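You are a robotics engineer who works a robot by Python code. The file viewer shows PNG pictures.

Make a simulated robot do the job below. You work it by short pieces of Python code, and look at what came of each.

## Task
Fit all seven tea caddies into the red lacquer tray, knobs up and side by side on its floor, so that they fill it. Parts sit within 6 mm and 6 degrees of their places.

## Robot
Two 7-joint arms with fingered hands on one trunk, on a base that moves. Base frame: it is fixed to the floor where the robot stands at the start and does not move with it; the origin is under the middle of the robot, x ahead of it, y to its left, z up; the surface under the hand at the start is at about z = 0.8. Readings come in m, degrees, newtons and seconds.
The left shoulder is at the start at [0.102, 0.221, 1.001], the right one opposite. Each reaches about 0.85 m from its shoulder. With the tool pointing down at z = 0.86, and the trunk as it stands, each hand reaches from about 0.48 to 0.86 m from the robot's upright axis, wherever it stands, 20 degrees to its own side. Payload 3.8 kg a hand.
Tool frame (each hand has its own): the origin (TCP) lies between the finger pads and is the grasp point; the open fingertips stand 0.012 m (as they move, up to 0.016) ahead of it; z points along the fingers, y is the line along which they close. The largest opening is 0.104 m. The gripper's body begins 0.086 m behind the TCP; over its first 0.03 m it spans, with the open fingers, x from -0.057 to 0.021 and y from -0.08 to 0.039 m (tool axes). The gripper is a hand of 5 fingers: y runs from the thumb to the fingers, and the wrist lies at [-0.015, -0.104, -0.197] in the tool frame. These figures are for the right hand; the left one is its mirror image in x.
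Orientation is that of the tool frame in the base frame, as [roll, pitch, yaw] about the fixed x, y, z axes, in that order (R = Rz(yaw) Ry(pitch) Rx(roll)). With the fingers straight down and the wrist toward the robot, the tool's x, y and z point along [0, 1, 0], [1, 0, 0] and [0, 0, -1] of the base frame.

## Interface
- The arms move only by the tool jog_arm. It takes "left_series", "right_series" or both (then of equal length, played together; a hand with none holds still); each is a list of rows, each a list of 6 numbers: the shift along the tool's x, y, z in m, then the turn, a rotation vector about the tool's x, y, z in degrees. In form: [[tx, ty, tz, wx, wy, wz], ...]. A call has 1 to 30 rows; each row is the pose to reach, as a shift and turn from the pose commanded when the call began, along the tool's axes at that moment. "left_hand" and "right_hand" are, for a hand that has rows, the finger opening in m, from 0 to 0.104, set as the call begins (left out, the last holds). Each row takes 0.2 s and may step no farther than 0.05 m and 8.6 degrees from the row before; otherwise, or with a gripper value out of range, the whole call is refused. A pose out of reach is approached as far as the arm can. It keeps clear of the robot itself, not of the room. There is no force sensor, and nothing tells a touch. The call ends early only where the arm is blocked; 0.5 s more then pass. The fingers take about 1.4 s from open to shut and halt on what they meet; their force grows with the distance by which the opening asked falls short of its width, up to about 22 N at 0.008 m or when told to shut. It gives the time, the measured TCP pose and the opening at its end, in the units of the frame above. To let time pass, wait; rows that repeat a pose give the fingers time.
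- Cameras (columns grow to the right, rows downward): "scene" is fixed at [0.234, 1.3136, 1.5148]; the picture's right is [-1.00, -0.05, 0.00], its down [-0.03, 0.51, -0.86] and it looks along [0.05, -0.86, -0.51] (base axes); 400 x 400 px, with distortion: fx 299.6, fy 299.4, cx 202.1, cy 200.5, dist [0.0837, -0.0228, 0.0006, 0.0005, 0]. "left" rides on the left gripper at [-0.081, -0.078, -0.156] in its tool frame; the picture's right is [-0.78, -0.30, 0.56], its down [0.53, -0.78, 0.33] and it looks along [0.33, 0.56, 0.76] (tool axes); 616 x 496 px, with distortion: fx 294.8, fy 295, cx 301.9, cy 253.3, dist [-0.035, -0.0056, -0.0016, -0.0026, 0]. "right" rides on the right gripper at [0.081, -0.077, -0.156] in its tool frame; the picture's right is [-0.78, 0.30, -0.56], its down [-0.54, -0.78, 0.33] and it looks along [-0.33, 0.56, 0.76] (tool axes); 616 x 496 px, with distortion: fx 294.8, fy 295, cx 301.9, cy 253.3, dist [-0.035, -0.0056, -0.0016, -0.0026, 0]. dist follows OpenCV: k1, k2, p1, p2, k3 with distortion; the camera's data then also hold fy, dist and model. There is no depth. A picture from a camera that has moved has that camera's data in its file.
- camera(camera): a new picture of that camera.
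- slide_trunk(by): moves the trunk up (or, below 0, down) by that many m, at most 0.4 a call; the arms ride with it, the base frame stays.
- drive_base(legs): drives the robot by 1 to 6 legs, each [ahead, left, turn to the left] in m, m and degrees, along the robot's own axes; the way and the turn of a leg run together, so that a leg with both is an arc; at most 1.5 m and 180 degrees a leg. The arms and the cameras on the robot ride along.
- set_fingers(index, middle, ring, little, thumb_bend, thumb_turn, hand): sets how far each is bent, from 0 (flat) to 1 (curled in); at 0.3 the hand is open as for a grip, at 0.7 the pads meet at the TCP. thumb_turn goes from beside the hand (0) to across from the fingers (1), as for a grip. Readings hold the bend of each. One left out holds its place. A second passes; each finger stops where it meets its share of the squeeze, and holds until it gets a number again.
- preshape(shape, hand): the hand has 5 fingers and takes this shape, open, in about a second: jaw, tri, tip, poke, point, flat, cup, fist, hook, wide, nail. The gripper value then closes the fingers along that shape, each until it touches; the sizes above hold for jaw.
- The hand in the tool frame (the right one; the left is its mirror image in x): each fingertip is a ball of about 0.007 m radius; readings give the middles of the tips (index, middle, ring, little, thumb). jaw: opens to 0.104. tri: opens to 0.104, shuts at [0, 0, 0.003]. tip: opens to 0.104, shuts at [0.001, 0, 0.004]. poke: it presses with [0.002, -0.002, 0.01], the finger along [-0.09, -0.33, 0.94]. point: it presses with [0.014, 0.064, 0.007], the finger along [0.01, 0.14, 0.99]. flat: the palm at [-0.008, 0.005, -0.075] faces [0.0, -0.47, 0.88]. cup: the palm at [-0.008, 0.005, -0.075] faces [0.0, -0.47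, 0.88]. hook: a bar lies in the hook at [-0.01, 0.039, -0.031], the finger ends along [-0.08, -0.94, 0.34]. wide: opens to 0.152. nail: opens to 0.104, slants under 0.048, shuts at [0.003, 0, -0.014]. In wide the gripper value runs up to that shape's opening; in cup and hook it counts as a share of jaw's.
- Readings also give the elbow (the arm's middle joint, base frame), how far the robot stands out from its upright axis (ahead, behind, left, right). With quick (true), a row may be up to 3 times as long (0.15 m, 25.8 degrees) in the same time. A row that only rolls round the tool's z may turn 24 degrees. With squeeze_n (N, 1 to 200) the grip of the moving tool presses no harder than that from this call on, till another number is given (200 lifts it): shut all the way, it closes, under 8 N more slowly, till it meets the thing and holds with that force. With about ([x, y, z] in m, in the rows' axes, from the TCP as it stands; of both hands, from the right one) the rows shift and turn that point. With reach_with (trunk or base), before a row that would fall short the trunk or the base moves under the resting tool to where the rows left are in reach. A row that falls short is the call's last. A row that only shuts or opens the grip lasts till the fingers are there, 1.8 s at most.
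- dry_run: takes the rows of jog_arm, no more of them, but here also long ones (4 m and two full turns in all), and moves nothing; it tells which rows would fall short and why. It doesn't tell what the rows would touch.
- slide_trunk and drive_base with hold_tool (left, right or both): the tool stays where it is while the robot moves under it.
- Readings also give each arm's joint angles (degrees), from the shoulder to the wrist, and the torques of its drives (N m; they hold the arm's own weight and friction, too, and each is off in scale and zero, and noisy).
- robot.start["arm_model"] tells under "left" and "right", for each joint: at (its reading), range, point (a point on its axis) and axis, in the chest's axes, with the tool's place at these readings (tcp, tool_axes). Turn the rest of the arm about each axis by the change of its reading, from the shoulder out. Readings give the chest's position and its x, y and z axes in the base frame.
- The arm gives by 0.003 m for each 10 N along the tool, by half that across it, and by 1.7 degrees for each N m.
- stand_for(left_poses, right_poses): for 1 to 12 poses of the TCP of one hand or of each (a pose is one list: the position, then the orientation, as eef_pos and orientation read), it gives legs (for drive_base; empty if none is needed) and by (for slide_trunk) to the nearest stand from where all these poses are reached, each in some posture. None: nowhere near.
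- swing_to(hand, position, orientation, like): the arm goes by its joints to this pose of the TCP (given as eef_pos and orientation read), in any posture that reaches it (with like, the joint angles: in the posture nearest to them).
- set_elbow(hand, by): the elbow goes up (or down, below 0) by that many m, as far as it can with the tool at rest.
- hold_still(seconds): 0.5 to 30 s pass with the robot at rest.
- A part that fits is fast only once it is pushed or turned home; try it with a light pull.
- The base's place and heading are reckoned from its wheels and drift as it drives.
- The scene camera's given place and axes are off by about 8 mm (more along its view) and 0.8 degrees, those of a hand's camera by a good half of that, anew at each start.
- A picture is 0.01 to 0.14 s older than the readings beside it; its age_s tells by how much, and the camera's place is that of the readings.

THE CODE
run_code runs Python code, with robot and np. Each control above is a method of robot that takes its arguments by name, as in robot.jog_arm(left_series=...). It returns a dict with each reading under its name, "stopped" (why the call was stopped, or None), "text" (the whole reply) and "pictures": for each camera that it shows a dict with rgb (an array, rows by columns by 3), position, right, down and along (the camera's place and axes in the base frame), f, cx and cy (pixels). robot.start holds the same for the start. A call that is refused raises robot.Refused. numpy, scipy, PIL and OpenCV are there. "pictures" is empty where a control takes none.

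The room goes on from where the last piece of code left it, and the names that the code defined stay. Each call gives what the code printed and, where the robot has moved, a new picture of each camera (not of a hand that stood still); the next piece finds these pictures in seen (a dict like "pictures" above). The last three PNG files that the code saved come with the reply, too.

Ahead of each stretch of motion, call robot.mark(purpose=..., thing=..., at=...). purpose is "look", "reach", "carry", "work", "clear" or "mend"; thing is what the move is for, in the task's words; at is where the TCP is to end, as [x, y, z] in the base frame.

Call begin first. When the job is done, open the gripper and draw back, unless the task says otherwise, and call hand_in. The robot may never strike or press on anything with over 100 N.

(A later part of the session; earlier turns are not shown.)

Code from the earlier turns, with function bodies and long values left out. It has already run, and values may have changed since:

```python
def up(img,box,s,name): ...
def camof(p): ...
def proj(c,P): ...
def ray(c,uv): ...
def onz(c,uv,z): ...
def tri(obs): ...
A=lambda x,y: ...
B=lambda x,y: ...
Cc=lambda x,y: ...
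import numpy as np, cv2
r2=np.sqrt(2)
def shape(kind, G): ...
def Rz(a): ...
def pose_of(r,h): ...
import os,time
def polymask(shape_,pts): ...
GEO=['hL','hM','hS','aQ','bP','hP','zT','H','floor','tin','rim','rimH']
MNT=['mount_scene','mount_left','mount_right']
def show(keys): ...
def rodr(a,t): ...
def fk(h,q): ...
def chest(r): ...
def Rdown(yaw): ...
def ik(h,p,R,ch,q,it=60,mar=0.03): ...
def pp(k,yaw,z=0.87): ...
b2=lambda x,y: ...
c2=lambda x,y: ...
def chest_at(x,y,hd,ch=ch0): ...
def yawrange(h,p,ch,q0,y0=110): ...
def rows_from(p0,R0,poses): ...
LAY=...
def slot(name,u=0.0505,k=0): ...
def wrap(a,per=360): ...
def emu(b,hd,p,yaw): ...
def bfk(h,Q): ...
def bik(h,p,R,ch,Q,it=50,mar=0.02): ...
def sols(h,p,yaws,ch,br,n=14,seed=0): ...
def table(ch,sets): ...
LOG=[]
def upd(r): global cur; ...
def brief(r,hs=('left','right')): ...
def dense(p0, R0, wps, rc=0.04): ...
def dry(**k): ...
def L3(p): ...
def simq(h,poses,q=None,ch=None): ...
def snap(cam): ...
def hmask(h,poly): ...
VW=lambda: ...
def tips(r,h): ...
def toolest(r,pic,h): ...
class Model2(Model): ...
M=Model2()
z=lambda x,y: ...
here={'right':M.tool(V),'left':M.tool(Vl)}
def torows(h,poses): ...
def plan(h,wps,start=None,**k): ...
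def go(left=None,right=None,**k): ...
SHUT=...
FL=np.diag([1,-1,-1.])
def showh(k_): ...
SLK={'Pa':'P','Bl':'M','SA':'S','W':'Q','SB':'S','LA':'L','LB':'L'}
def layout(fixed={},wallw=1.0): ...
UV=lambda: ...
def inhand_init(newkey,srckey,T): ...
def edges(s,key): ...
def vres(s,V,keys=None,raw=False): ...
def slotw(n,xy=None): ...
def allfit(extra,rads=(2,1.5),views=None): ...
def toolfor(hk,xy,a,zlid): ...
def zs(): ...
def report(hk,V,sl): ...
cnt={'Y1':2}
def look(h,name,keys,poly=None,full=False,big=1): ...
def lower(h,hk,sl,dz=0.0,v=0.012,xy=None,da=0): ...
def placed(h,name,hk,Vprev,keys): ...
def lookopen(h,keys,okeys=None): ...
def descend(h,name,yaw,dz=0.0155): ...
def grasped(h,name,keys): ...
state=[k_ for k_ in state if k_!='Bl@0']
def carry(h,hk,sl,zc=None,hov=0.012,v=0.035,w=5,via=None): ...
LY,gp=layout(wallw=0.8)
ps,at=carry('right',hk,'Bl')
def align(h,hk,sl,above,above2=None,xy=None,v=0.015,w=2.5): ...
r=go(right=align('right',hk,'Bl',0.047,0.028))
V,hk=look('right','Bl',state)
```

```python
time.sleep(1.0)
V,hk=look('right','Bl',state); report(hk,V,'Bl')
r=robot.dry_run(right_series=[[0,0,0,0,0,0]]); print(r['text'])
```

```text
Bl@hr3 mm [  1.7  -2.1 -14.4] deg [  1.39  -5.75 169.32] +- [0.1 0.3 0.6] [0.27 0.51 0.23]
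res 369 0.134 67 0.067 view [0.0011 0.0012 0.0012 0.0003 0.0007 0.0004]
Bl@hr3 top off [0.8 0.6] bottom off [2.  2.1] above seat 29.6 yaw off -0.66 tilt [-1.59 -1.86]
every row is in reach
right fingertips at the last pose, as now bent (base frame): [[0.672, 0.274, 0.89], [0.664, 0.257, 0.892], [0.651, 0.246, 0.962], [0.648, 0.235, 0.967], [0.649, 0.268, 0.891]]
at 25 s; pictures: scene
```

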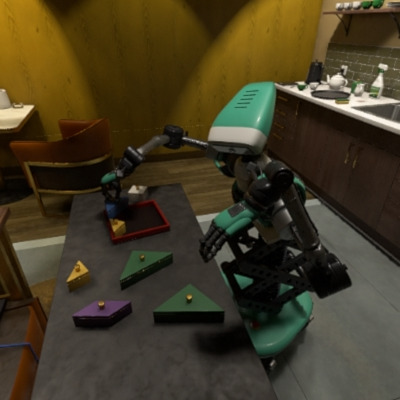

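```python
r=go(right=align('right',hk,'Bl',0.026,0.004,xy=LY['Bl']+[-0.0012,0],v=0.012,w=1.5)); print(r['right_fingertips'])
V,hk=look('right','Bl',state); report(hk,V,'Bl')
M.draw(V,'a.png',(0,100,480,496),2.7,1.8,extra=[M.tips(V)])
```

```text
t 26.5 stopped None chest [0.0643, 0.2011, 1.013] base [0.0034, 0.1818, 18.2]
right [0.6585, 0.2636, 0.8681] [178.2, 5.8, 83.0] w 0.0055 q [121.1, 30.4, -95.1, 91.3, -118.7, 92.5, -97.6] elbow [0.4542, -0.0333, 1.0517]
right reading - aim mm [-1.2 -3.3 -2.7] deg [-0.1  -0.39  0.01]
[[0.0095, 0.0108, 0.0044], [-0.0081, 0.0064, 0.0031], [-0.0247, -0.004, -0.0648], [-0.0366, -0.0061, -0.0704], [0.0001, -0.0107, 0.0037]]
Bl@hr4 mm [  1.8  -2.3 -14.7] deg [  1.42  -6.2  167.86] +- [0.5 0.5 0.7] [1.59 1.33 0.58]
res 469 0.163 67 0.08 view [ 0.0001  0.0023 -0.0002  0.0006  0.0001 -0.    ]
Bl@hr4 top off [-1.7 -0.8] bottom off [-1.3 -0.7] above seat 1.3 yaw off -1.66 tilt [-0.41 -0.16]
at 26 s; pictures: scene, right, a.png
```

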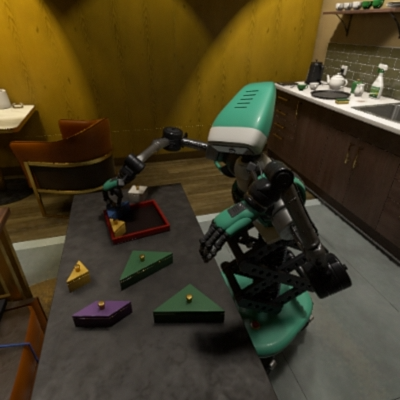

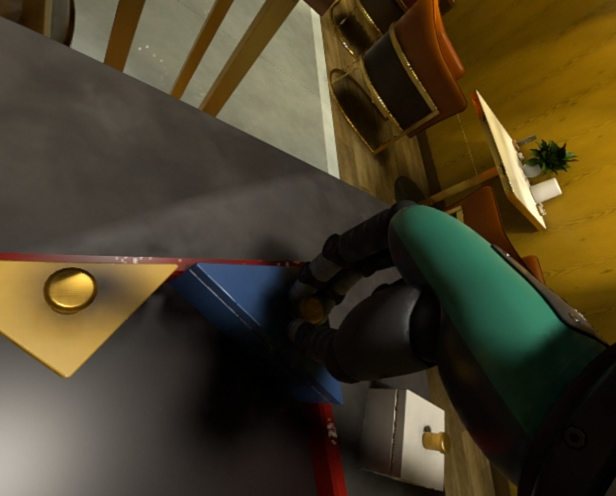

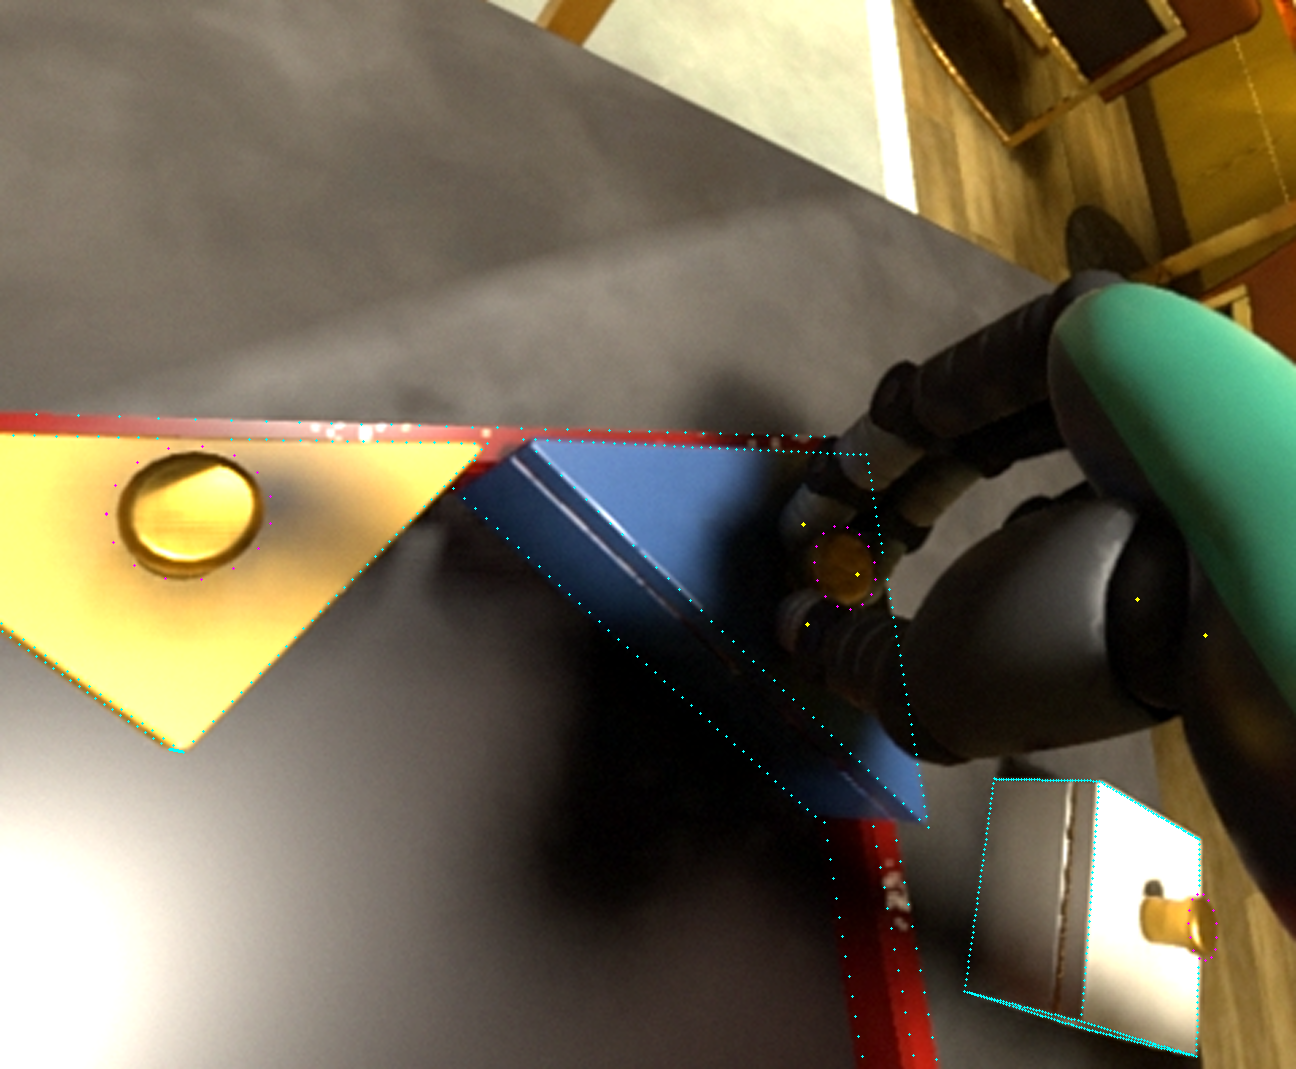

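```python
r=go(right=align('right',hk,'Bl',0.0,v=0.005,w=1.2)); print(r['right_fingertips'])
V,hk=look('right','Bl',state); report(hk,V,'Bl')
```

```text
t 27.4 stopped None chest [0.0644, 0.2012, 1.0129] base [0.0034, 0.1818, 18.2]
right [0.6606, 0.2674, 0.8685] [178.8, 6.6, 84.7] w 0.0047 q [121.1, 30.0, -95.0, 90.2, -118.2, 91.6, -100.0] elbow [0.4565, -0.0302, 1.0526]
right reading - aim mm [-0.  -0.1  1.3] deg [-0.37  0.26  0.19]
[[0.0095, 0.0108, 0.0044], [-0.0091, 0.0071, 0.0039], [-0.0247, -0.004, -0.0648], [-0.0366, -0.0061, -0.0704], [0.0001, -0.0107, 0.0037]]
Bl@hr5 mm [  1.5  -2.2 -15.1] deg [  1.37  -5.39 167.73] +- [0.5 0.5 0.7] [1.49 1.26 0.53]
res 425 0.179 69 0.076 view [ 0.0014  0.0019  0.0006  0.0006 -0.0005 -0.0003]
Bl@hr5 top off [1.  0.4] bottom off [ 0.4 -0.2] above seat 0.7 yaw off -0.01 tilt [0.8  0.75]
at 27 s; pictures: scene
```

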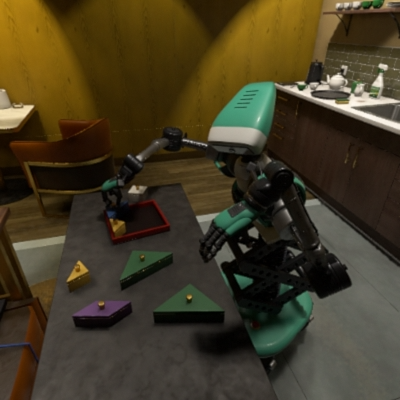

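```python
robot.mark(purpose='clear',thing='blue tea caddy',at=L3(here['right'][0]+[0,0,0.05]))
r=go(right=[here['right']],right_hand=0.036)
V=placed('right','Bl',hk,V,state); report('Bl@t',V,'Bl'); state=state+['Bl@t']
M.draw(V,'b.png',(0,200,480,496),2.7,1.8,extra=[M.tips(V)])
k=M.v['W@0']; p0=here['right'][0]
ps=plan('right',[([p0[0],p0[1],0.92],Rdown(88),0.03),([k[0],k[1],0.92],Rdown(105),0.02),([k[0],k[1],0.90],Rdown(105))],v=0.045)
d=dry(right=ps)
if 'every row' in d['text']:
    robot.mark(purpose='reach',thing='white square tea caddy',at=L3([k[0],k[1],0.861]))
    r=go(right=ps)
    V=lookopen('right',state)
    allfit([],rads=(2,1.5)); show(GEO+MNT+['base1','tray@0','W@0']); report('Y1@t',V,'SB'); report('Bl@t',V,'Bl')
    here['right']=M.tool(V); print(here['right'][0],ps[-1][0])
    M.draw(V,'a.png',(0,0,480,450),2.7,1.5,extra=[M.tips(V)])
```

```text
t 29.1 stopped None chest [0.0642, 0.2011, 1.013] base [0.0034, 0.1818, 18.2]
right [0.6608, 0.2674, 0.8681] [178.6, 6.5, 84.7] w 0.035 q [121.1, 29.9, -95.0, 90.2, -118.3, 91.6, -99.9] elbow [0.4573, -0.0327, 1.0504]
right reading - aim mm [-0.7 -1.2 -0.1] deg [-0.07 -0.29  0.08]
Bl@t top off [-0.2  1.5] bottom off [-0.2  1.5] above seat 0.0 yaw off -0.17 tilt [0. 0.]
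every row is in reach
right fingertips at the last pose, as now bent (base frame): [[0.632, 0.099, 0.895], [0.637, 0.083, 0.895], [0.61, 0.058, 0.955], [0.612, 0.047, 0.961], [0.584, 0.077, 0.896]]
t 31.1 stopped None chest [0.0642, 0.2002, 1.0144] base [0.0034, 0.1818, 18.2]
right [0.6095, 0.0855, 0.9004] [-180.0, -0.2, 105.2] w 0.0347 q [121.5, 76.2, -86.6, 120.7, -106.8, 76.9, -131.1] elbow [0.3463, -0.2331, 1.0258]
right reading - aim mm [-1.7 -0.8  0.4] deg [0.19 0.05 0.2 ]
view [-0.0006  0.0004 -0.0001  0.0003 -0.0008 -0.0004]
hL [0.1964] +- [0.0004]
hM [0.138] +- [0.0003]
hS [0.0961] +- [0.0002]
aQ [0.0693] +- [0.0001]
bP [0.0975] +- [0.0008]
hP [0.0481] +- [0.0005]
zT [0.7994] +- [0.0006]
H [0.0448] +- [0.0002]
floor [0.0076] +- [0.0001]
tin [0.206] +- [0.0003]
rim [0.0079] +- [0.]
rimH [0.029] +- [0.0002]
mount_scene [-0.0003  0.0035 -0.002  -0.0043  0.0007  0.0039] +- [0.0028 0.0033 0.0031 0.004  0.0034 0.0039]
mount_left [ 0.0055 -0.0017  0.0056 -0.0018  0.001   0.0017] +- [0.0015 0.0013 0.0017 0.0012 0.001  0.0011]
mount_right [-0.0042  0.      0.0025 -0.0045 -0.0021  0.0054] +- [0.0011 0.0008 0.0013 0.0004 0.0005 0.0006]
base1 [ 0.0022  0.0014 -0.0037] +- [0.0006 0.0007 0.0009]
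tray@0 [0.5728 0.2961 0.4767] +- [0.0008 0.0008 0.0018]
W@0 [ 0.6117  0.086  -0.087 ] +- [0.0007 0.0006 0.002 ]
Y1@t top off [-0.5 -0.6] bottom off [-0.5 -0.6] above seat 0.0 yaw off -0.11 tilt [0. 0.]
Bl@t top off [0.3 1.9] bottom off [0.3 1.9] above seat 0.0 yaw off 0.03 tilt [0. 0.]
[0.61   0.0858 0.9002] [0.6112 0.0863 0.9   ]
at 31 s; pictures: scene, right, b.png, a.png
```

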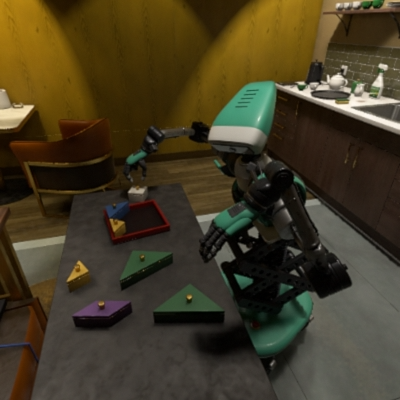

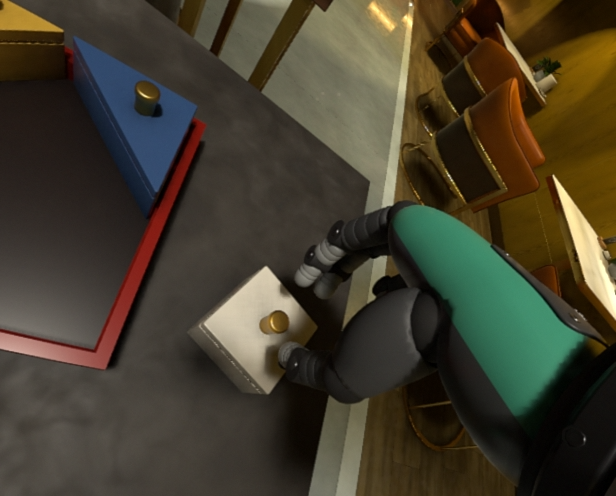

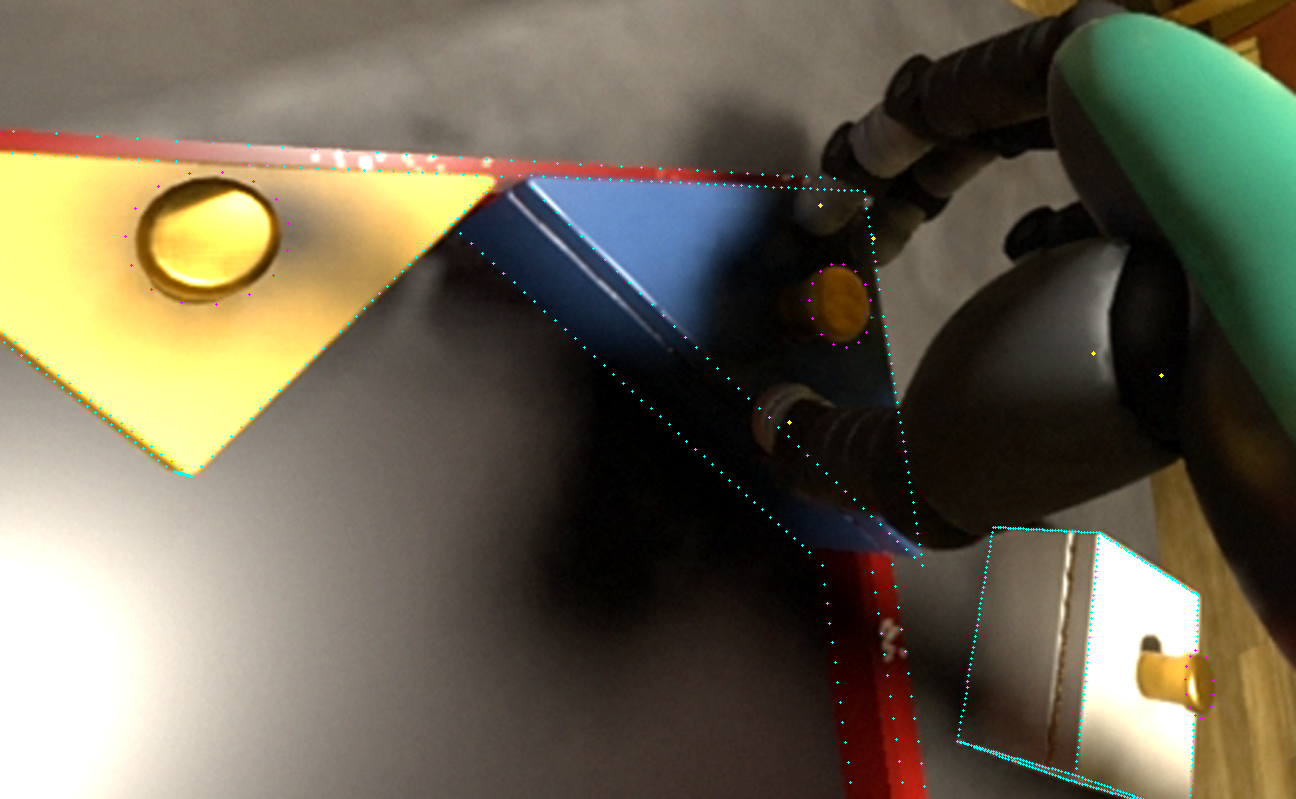

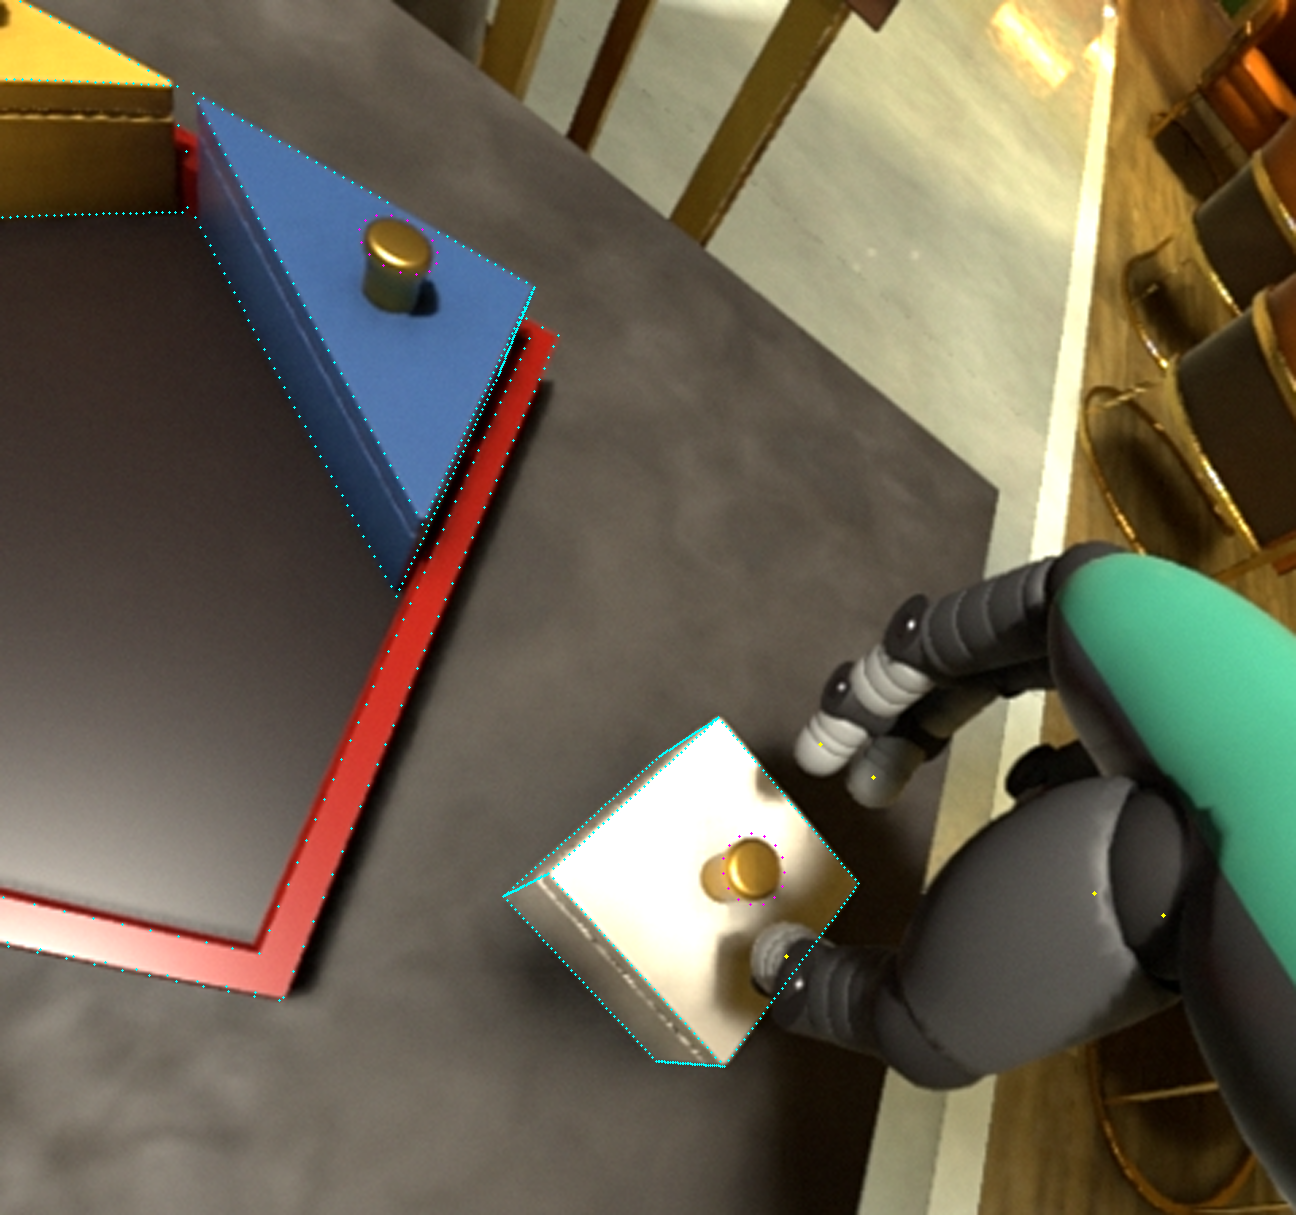

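```python
for l in LOG:
    if 'right_bend' in l: print(l['clock'],l['right_gripper_width'],l['right_bend'],[[round(x*1000,1) for x in l['right_fingertips'][i]] for i in(0,1,4)])
ins=0.00075
for k_,v_ in dict(hL=0.2-2*ins*(1+r2),hM=0.1*r2-2*ins*(1+r2),hS=0.1-2*ins*(1+r2),aQ=0.05*r2-2*ins,bP=0.1-2*ins*r2,hP=0.05-2*ins).items():
    M.v[k_][0]=v_; M.pr[k_]=(np.array([v_]),np.array([0.0002]))
```

```text
0.0 0.104 [0.3, 0.3, 0.3, 0.3, 0.3, 0.97] [[5.2, 57.8, 3.5], [-10.9, 59.6, 3.6], [0.1, -59.0, 2.3]]
0.9 0.1021 [0.31, 0.3, 0.92, 0.92, 0.3, 0.97] [[8.9, 58.6, 3.8], [-9.4, 59.5, 4.3], [0.1, -59.0, 2.3]]
3.0 0.0408 [0.54, 0.55, 0.95, 0.96, 0.53, 1.0] [[9.4, 27.8, 3.6], [-8.8, 26.2, 3.3], [0.2, -28.2, 3.0]]
4.2 0.0409 [0.54, 0.55, 0.95, 0.96, 0.53, 1.0] [[9.4, 27.8, 3.6], [-8.8, 26.2, 3.3], [0.2, -28.2, 3.0]]
6.1 0.0078 [0.7, 0.67, 0.96, 0.97, 0.65, 1.0] [[8.7, 4.7, 3.9], [-9.1, 11.4, 4.3], [0.7, -13.0, 1.9]]
8.3 0.0063 [0.71, 0.68, 1.0, 1.0, 0.66, 1.0] [[8.4, 2.9, 2.9], [-9.0, 9.9, 4.1], [0.7, -11.1, 2.6]]
10.5 0.0055 [0.71, 0.68, 1.0, 1.0, 0.66, 1.0] [[9.1, 3.4, 4.3], [-8.0, 10.3, 3.4], [0.9, -12.3, 1.6]]
11.6 0.0055 [0.71, 0.68, 1.0, 1.0, 0.66, 1.0] [[9.1, 3.4, 4.3], [-8.0, 10.3, 3.4], [0.9, -12.3, 1.6]]
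12.8 0.0063 [0.71, 0.68, 1.0, 1.0, 0.66, 1.0] [[9.1, 2.1, 3.3], [-9.5, 10.2, 3.6], [0.2, -10.7, 2.2]]
14.5 0.0379 [0.57, 0.56, 0.96, 0.97, 0.55, 1.0] [[7.6, 25.1, 4.2], [-9.7, 24.7, 3.8], [0.6, -27.1, 3.2]]
17.4 0.0374 [0.57, 0.56, 0.95, 0.97, 0.56, 1.0] [[7.6, 25.1, 4.2], [-9.7, 24.7, 3.8], [0.6, -27.1, 3.2]]
18.5 0.0374 [0.57, 0.56, 0.95, 0.97, 0.56, 1.0] [[7.6, 25.1, 4.2], [-9.7, 24.7, 3.8], [0.6, -27.1, 3.2]]
21.1 0.0074 [0.68, 0.7, 1.0, 1.0, 0.67, 1.0] [[7.3, 10.7, 3.8], [-8.8, 6.8, 3.1], [0.4, -11.1, 2.5]]
23.5 0.0059 [0.67, 0.7, 1.0, 1.0, 0.67, 1.0] [[8.0, 10.0, 3.8], [-8.8, 6.8, 3.1], [-0.6, -9.9, 3.4]]
25.0 0.0041 [0.67, 0.71, 1.0, 1.0, 0.68, 1.0] [[9.5, 10.8, 4.4], [-8.9, 4.9, 2.8], [0.1, -10.7, 3.7]]
26.5 0.0055 [0.67, 0.7, 1.0, 1.0, 0.67, 1.0] [[9.5, 10.8, 4.4], [-8.1, 6.4, 3.1], [0.1, -10.7, 3.7]]
27.4 0.0047 [0.67, 0.7, 1.0, 1.0, 0.67, 1.0] [[9.5, 10.8, 4.4], [-9.1, 7.1, 3.9], [0.1, -10.7, 3.7]]
29.1 0.035 [0.56, 0.56, 0.96, 0.96, 0.56, 1.0] [[9.5, 25.3, 4.5], [-7.5, 25.4, 3.8], [-0.3, -26.8, 2.5]]
31.1 0.0347 [0.56, 0.56, 0.95, 0.96, 0.56, 1.0] [[9.5, 25.3, 4.5], [-7.5, 25.4, 3.8], [0.8, -25.8, 2.7]]
at 31 s; pictures: none, as the robot has not moved
```

```python
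r=go(right=descend('right','W',105))
r=upd(robot.set_fingers(hand='right',index=0.70,middle=0.708,thumb_bend=0.70)); brief(r,['right']); print(r['right_fingertips'],r['right_bend'])
state=[k_ for k_ in state if k_!='W@0']
V,hk=grasped('right','W',state)
M.draw(V,'a.png',(170,140,480,450),4,1.5,extra=[M.tips(V)])
```

```text
t 32.1 stopped None chest [0.0642, 0.2001, 1.0144] base [0.0034, 0.1817, 18.2]
right [0.6127, 0.084, 0.8575] [-180.0, -0.2, 105.2] w 0.0347 q [116.7, 77.5, -88.9, 122.0, -111.8, 71.8, -129.2] elbow [0.3405, -0.2336, 1.0133]
right reading - aim mm [ 1.  -2.  -2.2] deg [0.19 0.05 0.2 ]
t 33.4 stopped None chest [0.0639, 0.2002, 1.0144] base [0.0034, 0.1818, 18.2]
right [0.6142, 0.0849, 0.8602] [179.6, -0.3, 105.2] w 0.011 q [116.8, 77.7, -88.8, 122.2, -111.8, 71.6, -129.1] elbow [0.3405, -0.2336, 1.0133]
[[0.0067, 0.0175, 0.0063], [-0.0109, 0.0059, 0.0034], [-0.0244, -0.0073, -0.0557], [-0.0356, -0.0074, -0.0623], [-0.001, -0.0065, 0.0019]] [0.58, 0.7, 0.95, 0.96, 0.72, 1.0]
W@hr0 mm [  1.4  -8.  -15.4] deg [   0.5     0.4  -109.04] +- [0.1 0.1 0.3] [0.13 0.16 0.11]
turned 0.9
at 33 s; pictures: scene, right, a.png
```

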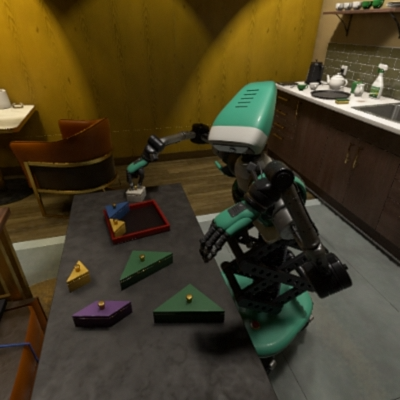

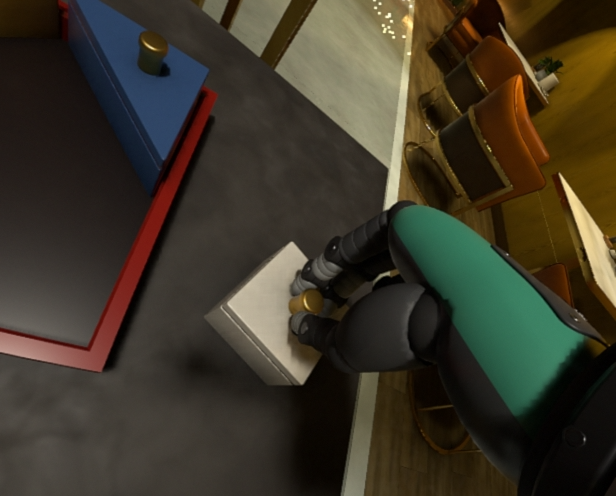

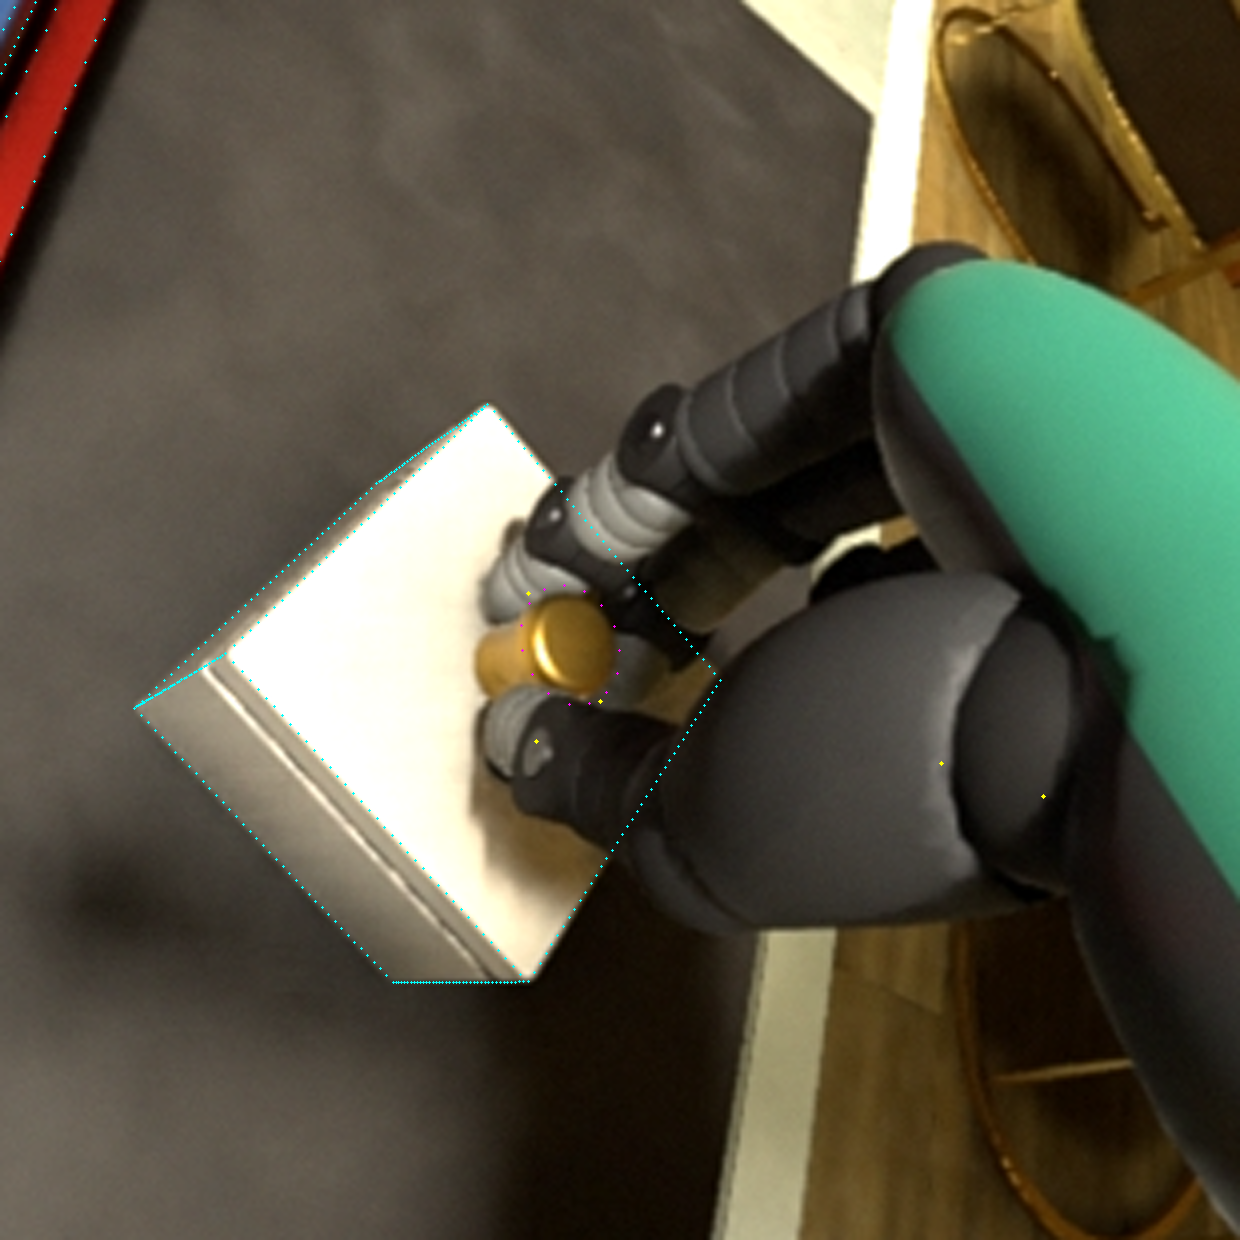

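```python
robot.mark(purpose='mend',thing='grip on the white square tea caddy',at=L3(here['right'][0]))
r=go(right=[here['right']],right_hand=0.0,squeeze_n=15); print(r['right_fingertips'],r['right_bend'],r['right_shape'])
V,hk=look('right','W',state,big=3)
M.draw(V,'a.png',(170,140,480,450),4,1.5,extra=[M.tips(V)])
```

```text
t 34.3 stopped None chest [0.0638, 0.1999, 1.0144] base [0.0034, 0.1817, 18.2]
right [0.6134, 0.0852, 0.8593] [179.7, -0.2, 105.1] w 0.0 q [116.8, 77.6, -88.8, 122.1, -111.9, 71.7, -129.1] elbow [0.3405, -0.2336, 1.0133]
right reading - aim mm [ 1.7 -0.8 -0.4] deg [ 0.27 -0.24  0.1 ]
[[0.0107, 0.0127, 0.0055], [-0.0094, 0.0002, 0.0006], [-0.0247, -0.0064, -0.0604], [-0.0364, -0.008, -0.0659], [0.0005, -0.0081, 0.0018]] [0.63, 0.72, 0.98, 0.99, 0.69, 1.0] tri
W@hr1 mm [  3.5  -4.  -15.6] deg [   1.54    3.25 -108.33] +- [0.1 0.1 0.4] [0.19 0.38 0.17]
res 667 0.079 141 0.161 view [ 0.0004 -0.0001 -0.0003 -0.0008 -0.0012 -0.0006]
at 34 s; pictures: scene, right, a.png
```

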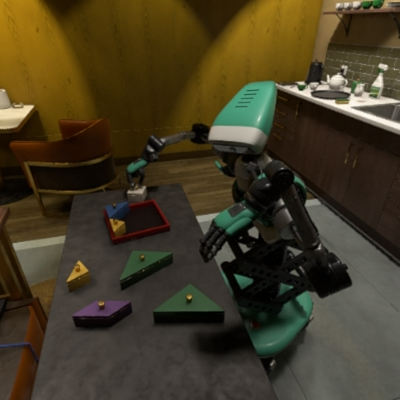

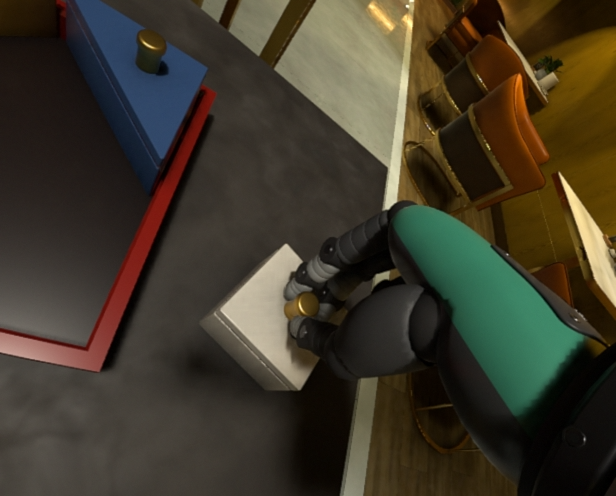

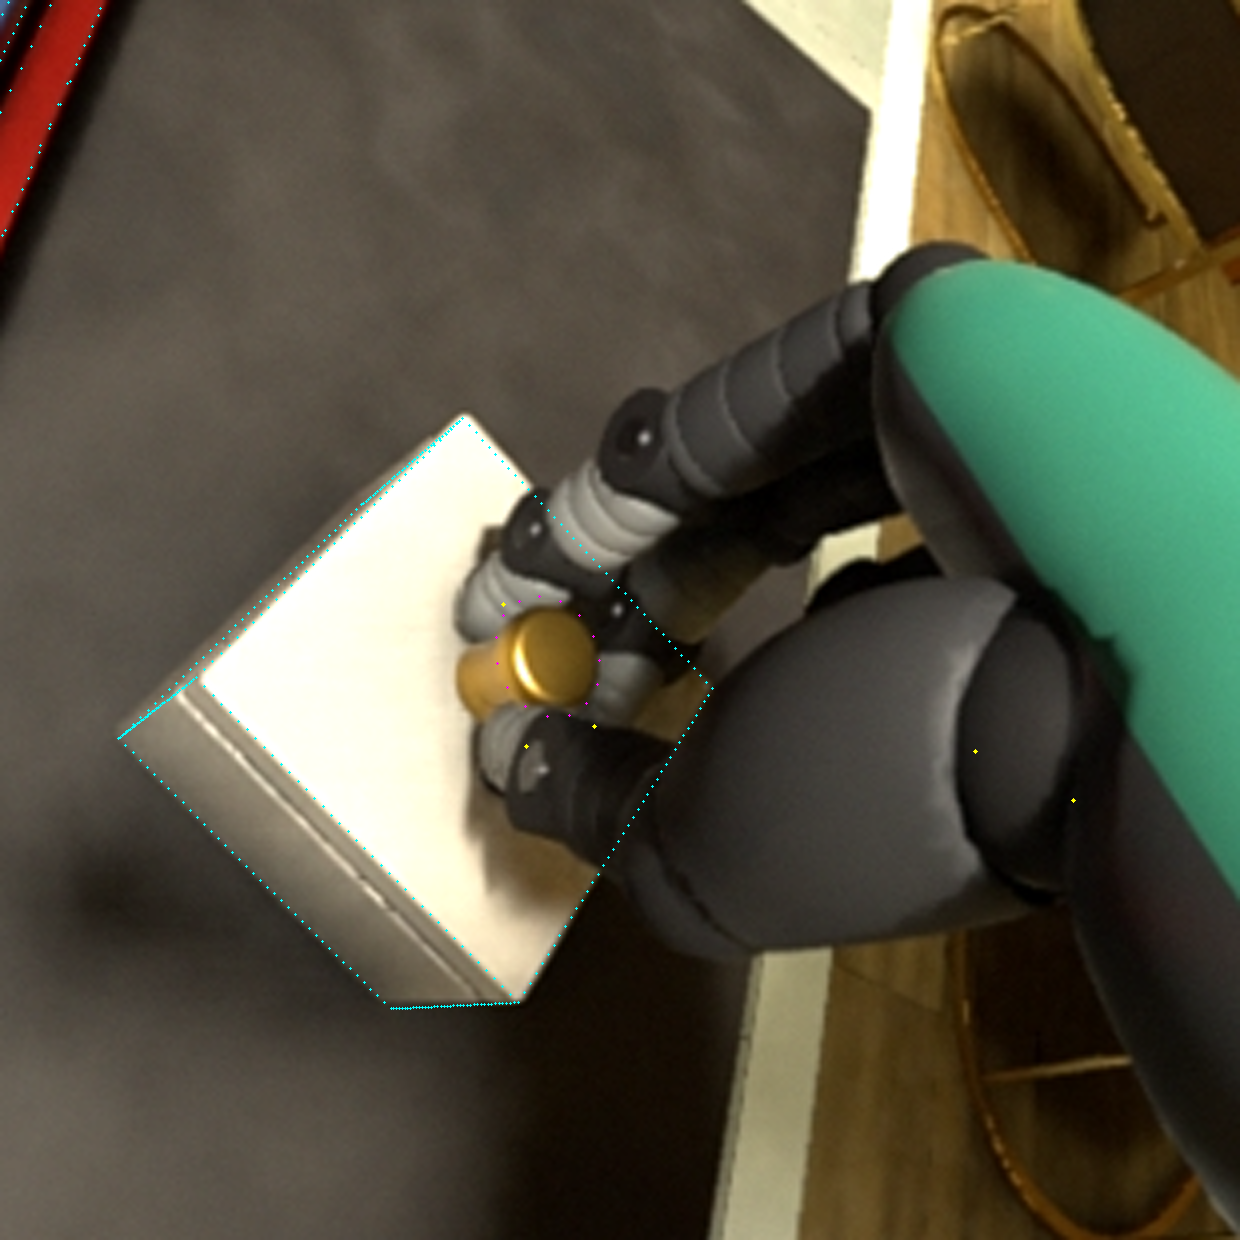

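```python
c,a=slotw('W')
robot.mark(purpose='carry',thing='white square tea caddy into the tray',at=L3([*c,0.868]))
p0,R0=here['right']
r=go(right=plan('right',[(p0+[0,0,0.02],R0)],v=0.012)); print(r['right_fingertips'],r['right_bend'])
V,hk=look('right','W',state,big=3)
M.draw(V,'a.png',(170,140,480,450),4,1.5,extra=[M.tips(V)])
```

```text
t 35.4 stopped None chest [0.0643, 0.2, 1.0144] base [0.0034, 0.1818, 18.2]
right [0.6117, 0.0838, 0.8781] [180.0, -0.1, 105.1] w 0.0002 q [118.2, 76.9, -87.0, 121.1, -109.4, 74.2, -130.5] elbow [0.344, -0.2314, 1.0202]
right reading - aim mm [-1.8 -0.5 -0.9] deg [-0.25  0.32  0.21]
[[0.0113, 0.0126, 0.0061], [-0.0093, 0.0006, 0.0023], [-0.025, -0.0048, -0.0661], [-0.0364, -0.0056, -0.0711], [-0.0005, -0.0069, 0.003]] [0.62, 0.72, 1.0, 1.0, 0.69, 1.0]
W@hr2 mm [  2.   -4.  -14.1] deg [   2.39    8.31 -104.04] +- [0.1 0.1 0.3] [0.13 0.18 0.11]
res 665 0.078 160 0.188 view [ 0.0006 -0.0003  0.0001 -0.0001 -0.0012 -0.0002]
at 35 s; pictures: scene, right, a.png
```

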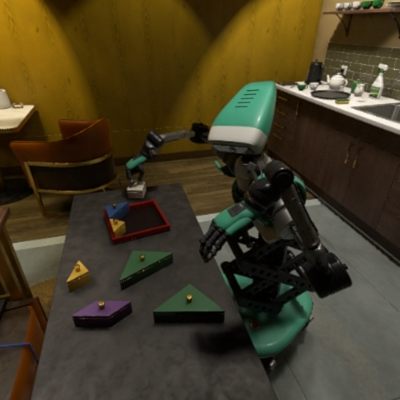

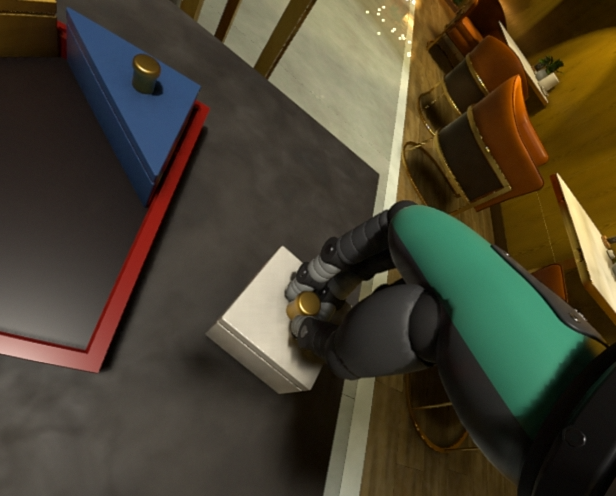

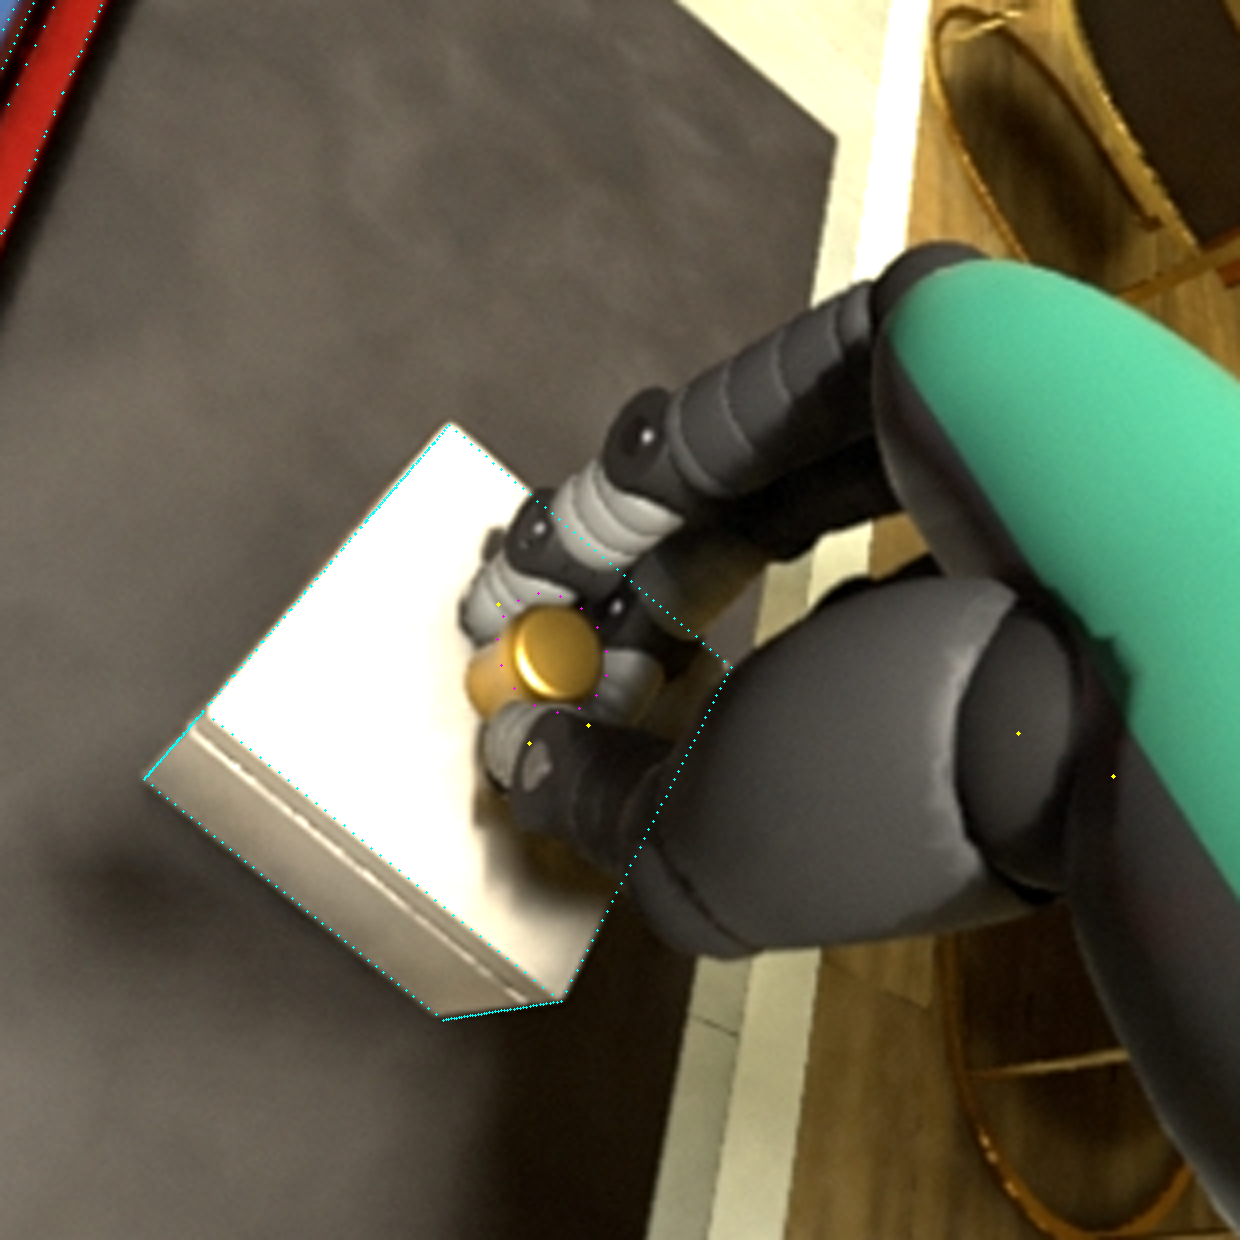

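```python
def layout(fixed={},wallw=0.8,boost={}):
    from scipy.optimize import minimize
    G=M.G(); names=list(LAY); t=M.v[M.traykey]; poly={}; pos={}
    for n in names:
        a=np.radians(LAY[n][1]); pos[n]=np.array(LAY[n][0])*0.0505
        if n in fixed:
            v=M.v[fixed[n]]; a=v[2]-t[2]; pos[n]=Rz(t[2])[:2,:2].T@(v[:2]-t[:2])
        poly[n]=shape(SLK[n],G)@Rz(a)[:2,:2].T
    a=M.v['tin'][0]/2; A_=[];b_=[];w_=[];lab=[]; N=len(names); ds=[np.array([np.cos(t),np.sin(t)]) for t in np.arange(8)*np.pi/4]
    for i,n in enumerate(names):
        for d in ds[::2]:
            e=(poly[n]@d).max()
            if np.array(LAY[n][0])@d*0.05+e>0.09:
                row=np.zeros(2*N); row[2*i:2*i+2]=d; A_.append(row); b_.append(a-e); w_.append(wallw); lab.append(n+'-wall')
        for j,m in enumerate(names[:i]):
            gs=[((np.array(LAY[m][0])*0.05+poly[m])@d).min()-((np.array(LAY[n][0])*0.05+poly[n])@d).max() for d in ds]; d=ds[int(np.argmax(gs))]
            if max(gs)<0.01:
                row=np.zeros(2*N); row[2*i:2*i+2]=d; row[2*j:2*j+2]=-d; A_.append(row); b_.append((poly[m]@d).min()-(poly[n]@d).max()); w_.append(max(boost.get(n,1),boost.get(m,1))); lab.append(n+'-'+m)
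    A_=np.array(A_);b_=np.array(b_);w_=np.array(w_); x0=np.concatenate([pos[n] for n in names]); fr=np.repeat([n not in fixed for n in names],2)
    act=np.abs(A_[:,fr]).sum(1)>1e-6
    f=lambda x:np.sum(np.exp(-((b_-A_@(x0+fr*x/1000))/w_*1000-2)[act]/0.5))
    x=x0+fr*minimize(f,np.zeros(2*N)).x/1000
    return {n:x[2*i:2*i+2] for i,n in enumerate(names)},{l+('' if l not in lab[:i] else '#%d'%i):float(g) for i,(l,g) in enumerate(zip(lab,((b_-A_@x)*1000).round(1)))}
FIX={'SB':'Y1@t','Bl':'Bl@t'}
def relayout():
    global LY
    LY,gp=layout(FIX,boost={'SA':1.2}); print('from nominal',{n:((v-np.array(LAY[n][0])*0.05)*1000).round(1).tolist() for n,v in LY.items()}); print({k:v for k,v in gp.items() if v<4})
relayout()
ps,at=carry('right',hk,'W',zc=0.945,hov=0.009); d=dry(right=ps); print(len(ps))
if 'every row' in d['text']:
    r=go(right=ps); print(r['right_fingertips'])
    V,hk=look('right','W',state,big=2); report(hk,V,'W')
    M.draw(V,'a.png',(0,100,480,496),2.7,1.5,extra=[M.tips(V)])
```

```text
from nominal {'Pa': [-2.5, -1.5], 'Bl': [1.4, 0.8], 'SA': [-1.8, -0.1], 'W': [-0.4, 0.6], 'SB': [0.7, 0.9], 'LA': [-1.7, 1.6], 'LB': [-0.7, 1.7]}
{'Pa-wall': 2.3, 'Pa-wall#1': 2.3, 'Bl-wall': 2.4, 'Bl-Pa': 2.5, 'SA-Pa': 2.8, 'SA-Bl': 3.9, 'W-Bl': 2.5, 'W-SA': 3.0, 'SB-wall': 2.8, 'SB-wall#12': 3.9, 'SB-Bl': 3.6, 'SB-W': 2.6, 'LA-wall': 3.2, 'LA-wall#16': 1.9, 'LA-Pa': 3.3, 'LA-SA': 2.9, 'LA-W': 3.6, 'LB-wall#22': 1.9, 'LB-W': 2.6, 'LB-SB': 3.2, 'LB-LA': 2.5}
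every row is in reach
right fingertips at the last pose, as now bent (base frame): [[0.623, 0.327, 0.916], [0.609, 0.307, 0.916], [0.6, 0.282, 0.981], [0.597, 0.27, 0.984], [0.602, 0.316, 0.917]]
12
t 38.3 stopped None chest [0.0639, 0.2001, 1.0148] base [0.0034, 0.1817, 18.2]
right [0.6082, 0.3161, 0.9209] [177.5, -8.2, 86.9] w 0.0 q [123.4, 32.5, -89.3, 101.1, -115.9, 88.7, -88.1] elbow [0.4509, -0.0449, 1.0687]
right reading - aim mm [-3.5  0.4  1.8] deg [-0.11 -0.09  0.36]
[[0.0113, 0.0126, 0.0061], [-0.0093, 0.0001, 0.0016], [-0.025, -0.0048, -0.0661], [-0.0364, -0.0056, -0.0711], [-0.0002, -0.007, 0.0024]]
W@hr3 mm [  2.8  -4.  -14.2] deg [   2.39    8.04 -104.33] +- [0.1 0.1 0.3] [0.13 0.15 0.1 ]
res 504 0.163 158 0.101 view [-0.0034 -0.001   0.0011  0.0001  0.0004 -0.0003]
W@hr3 top off [0.3 2.6] bottom off [0.5 2.5] above seat 55.1 yaw off -0.1 tilt [-0.23  0.21]
at 38 s; pictures: scene, right, a.png
```

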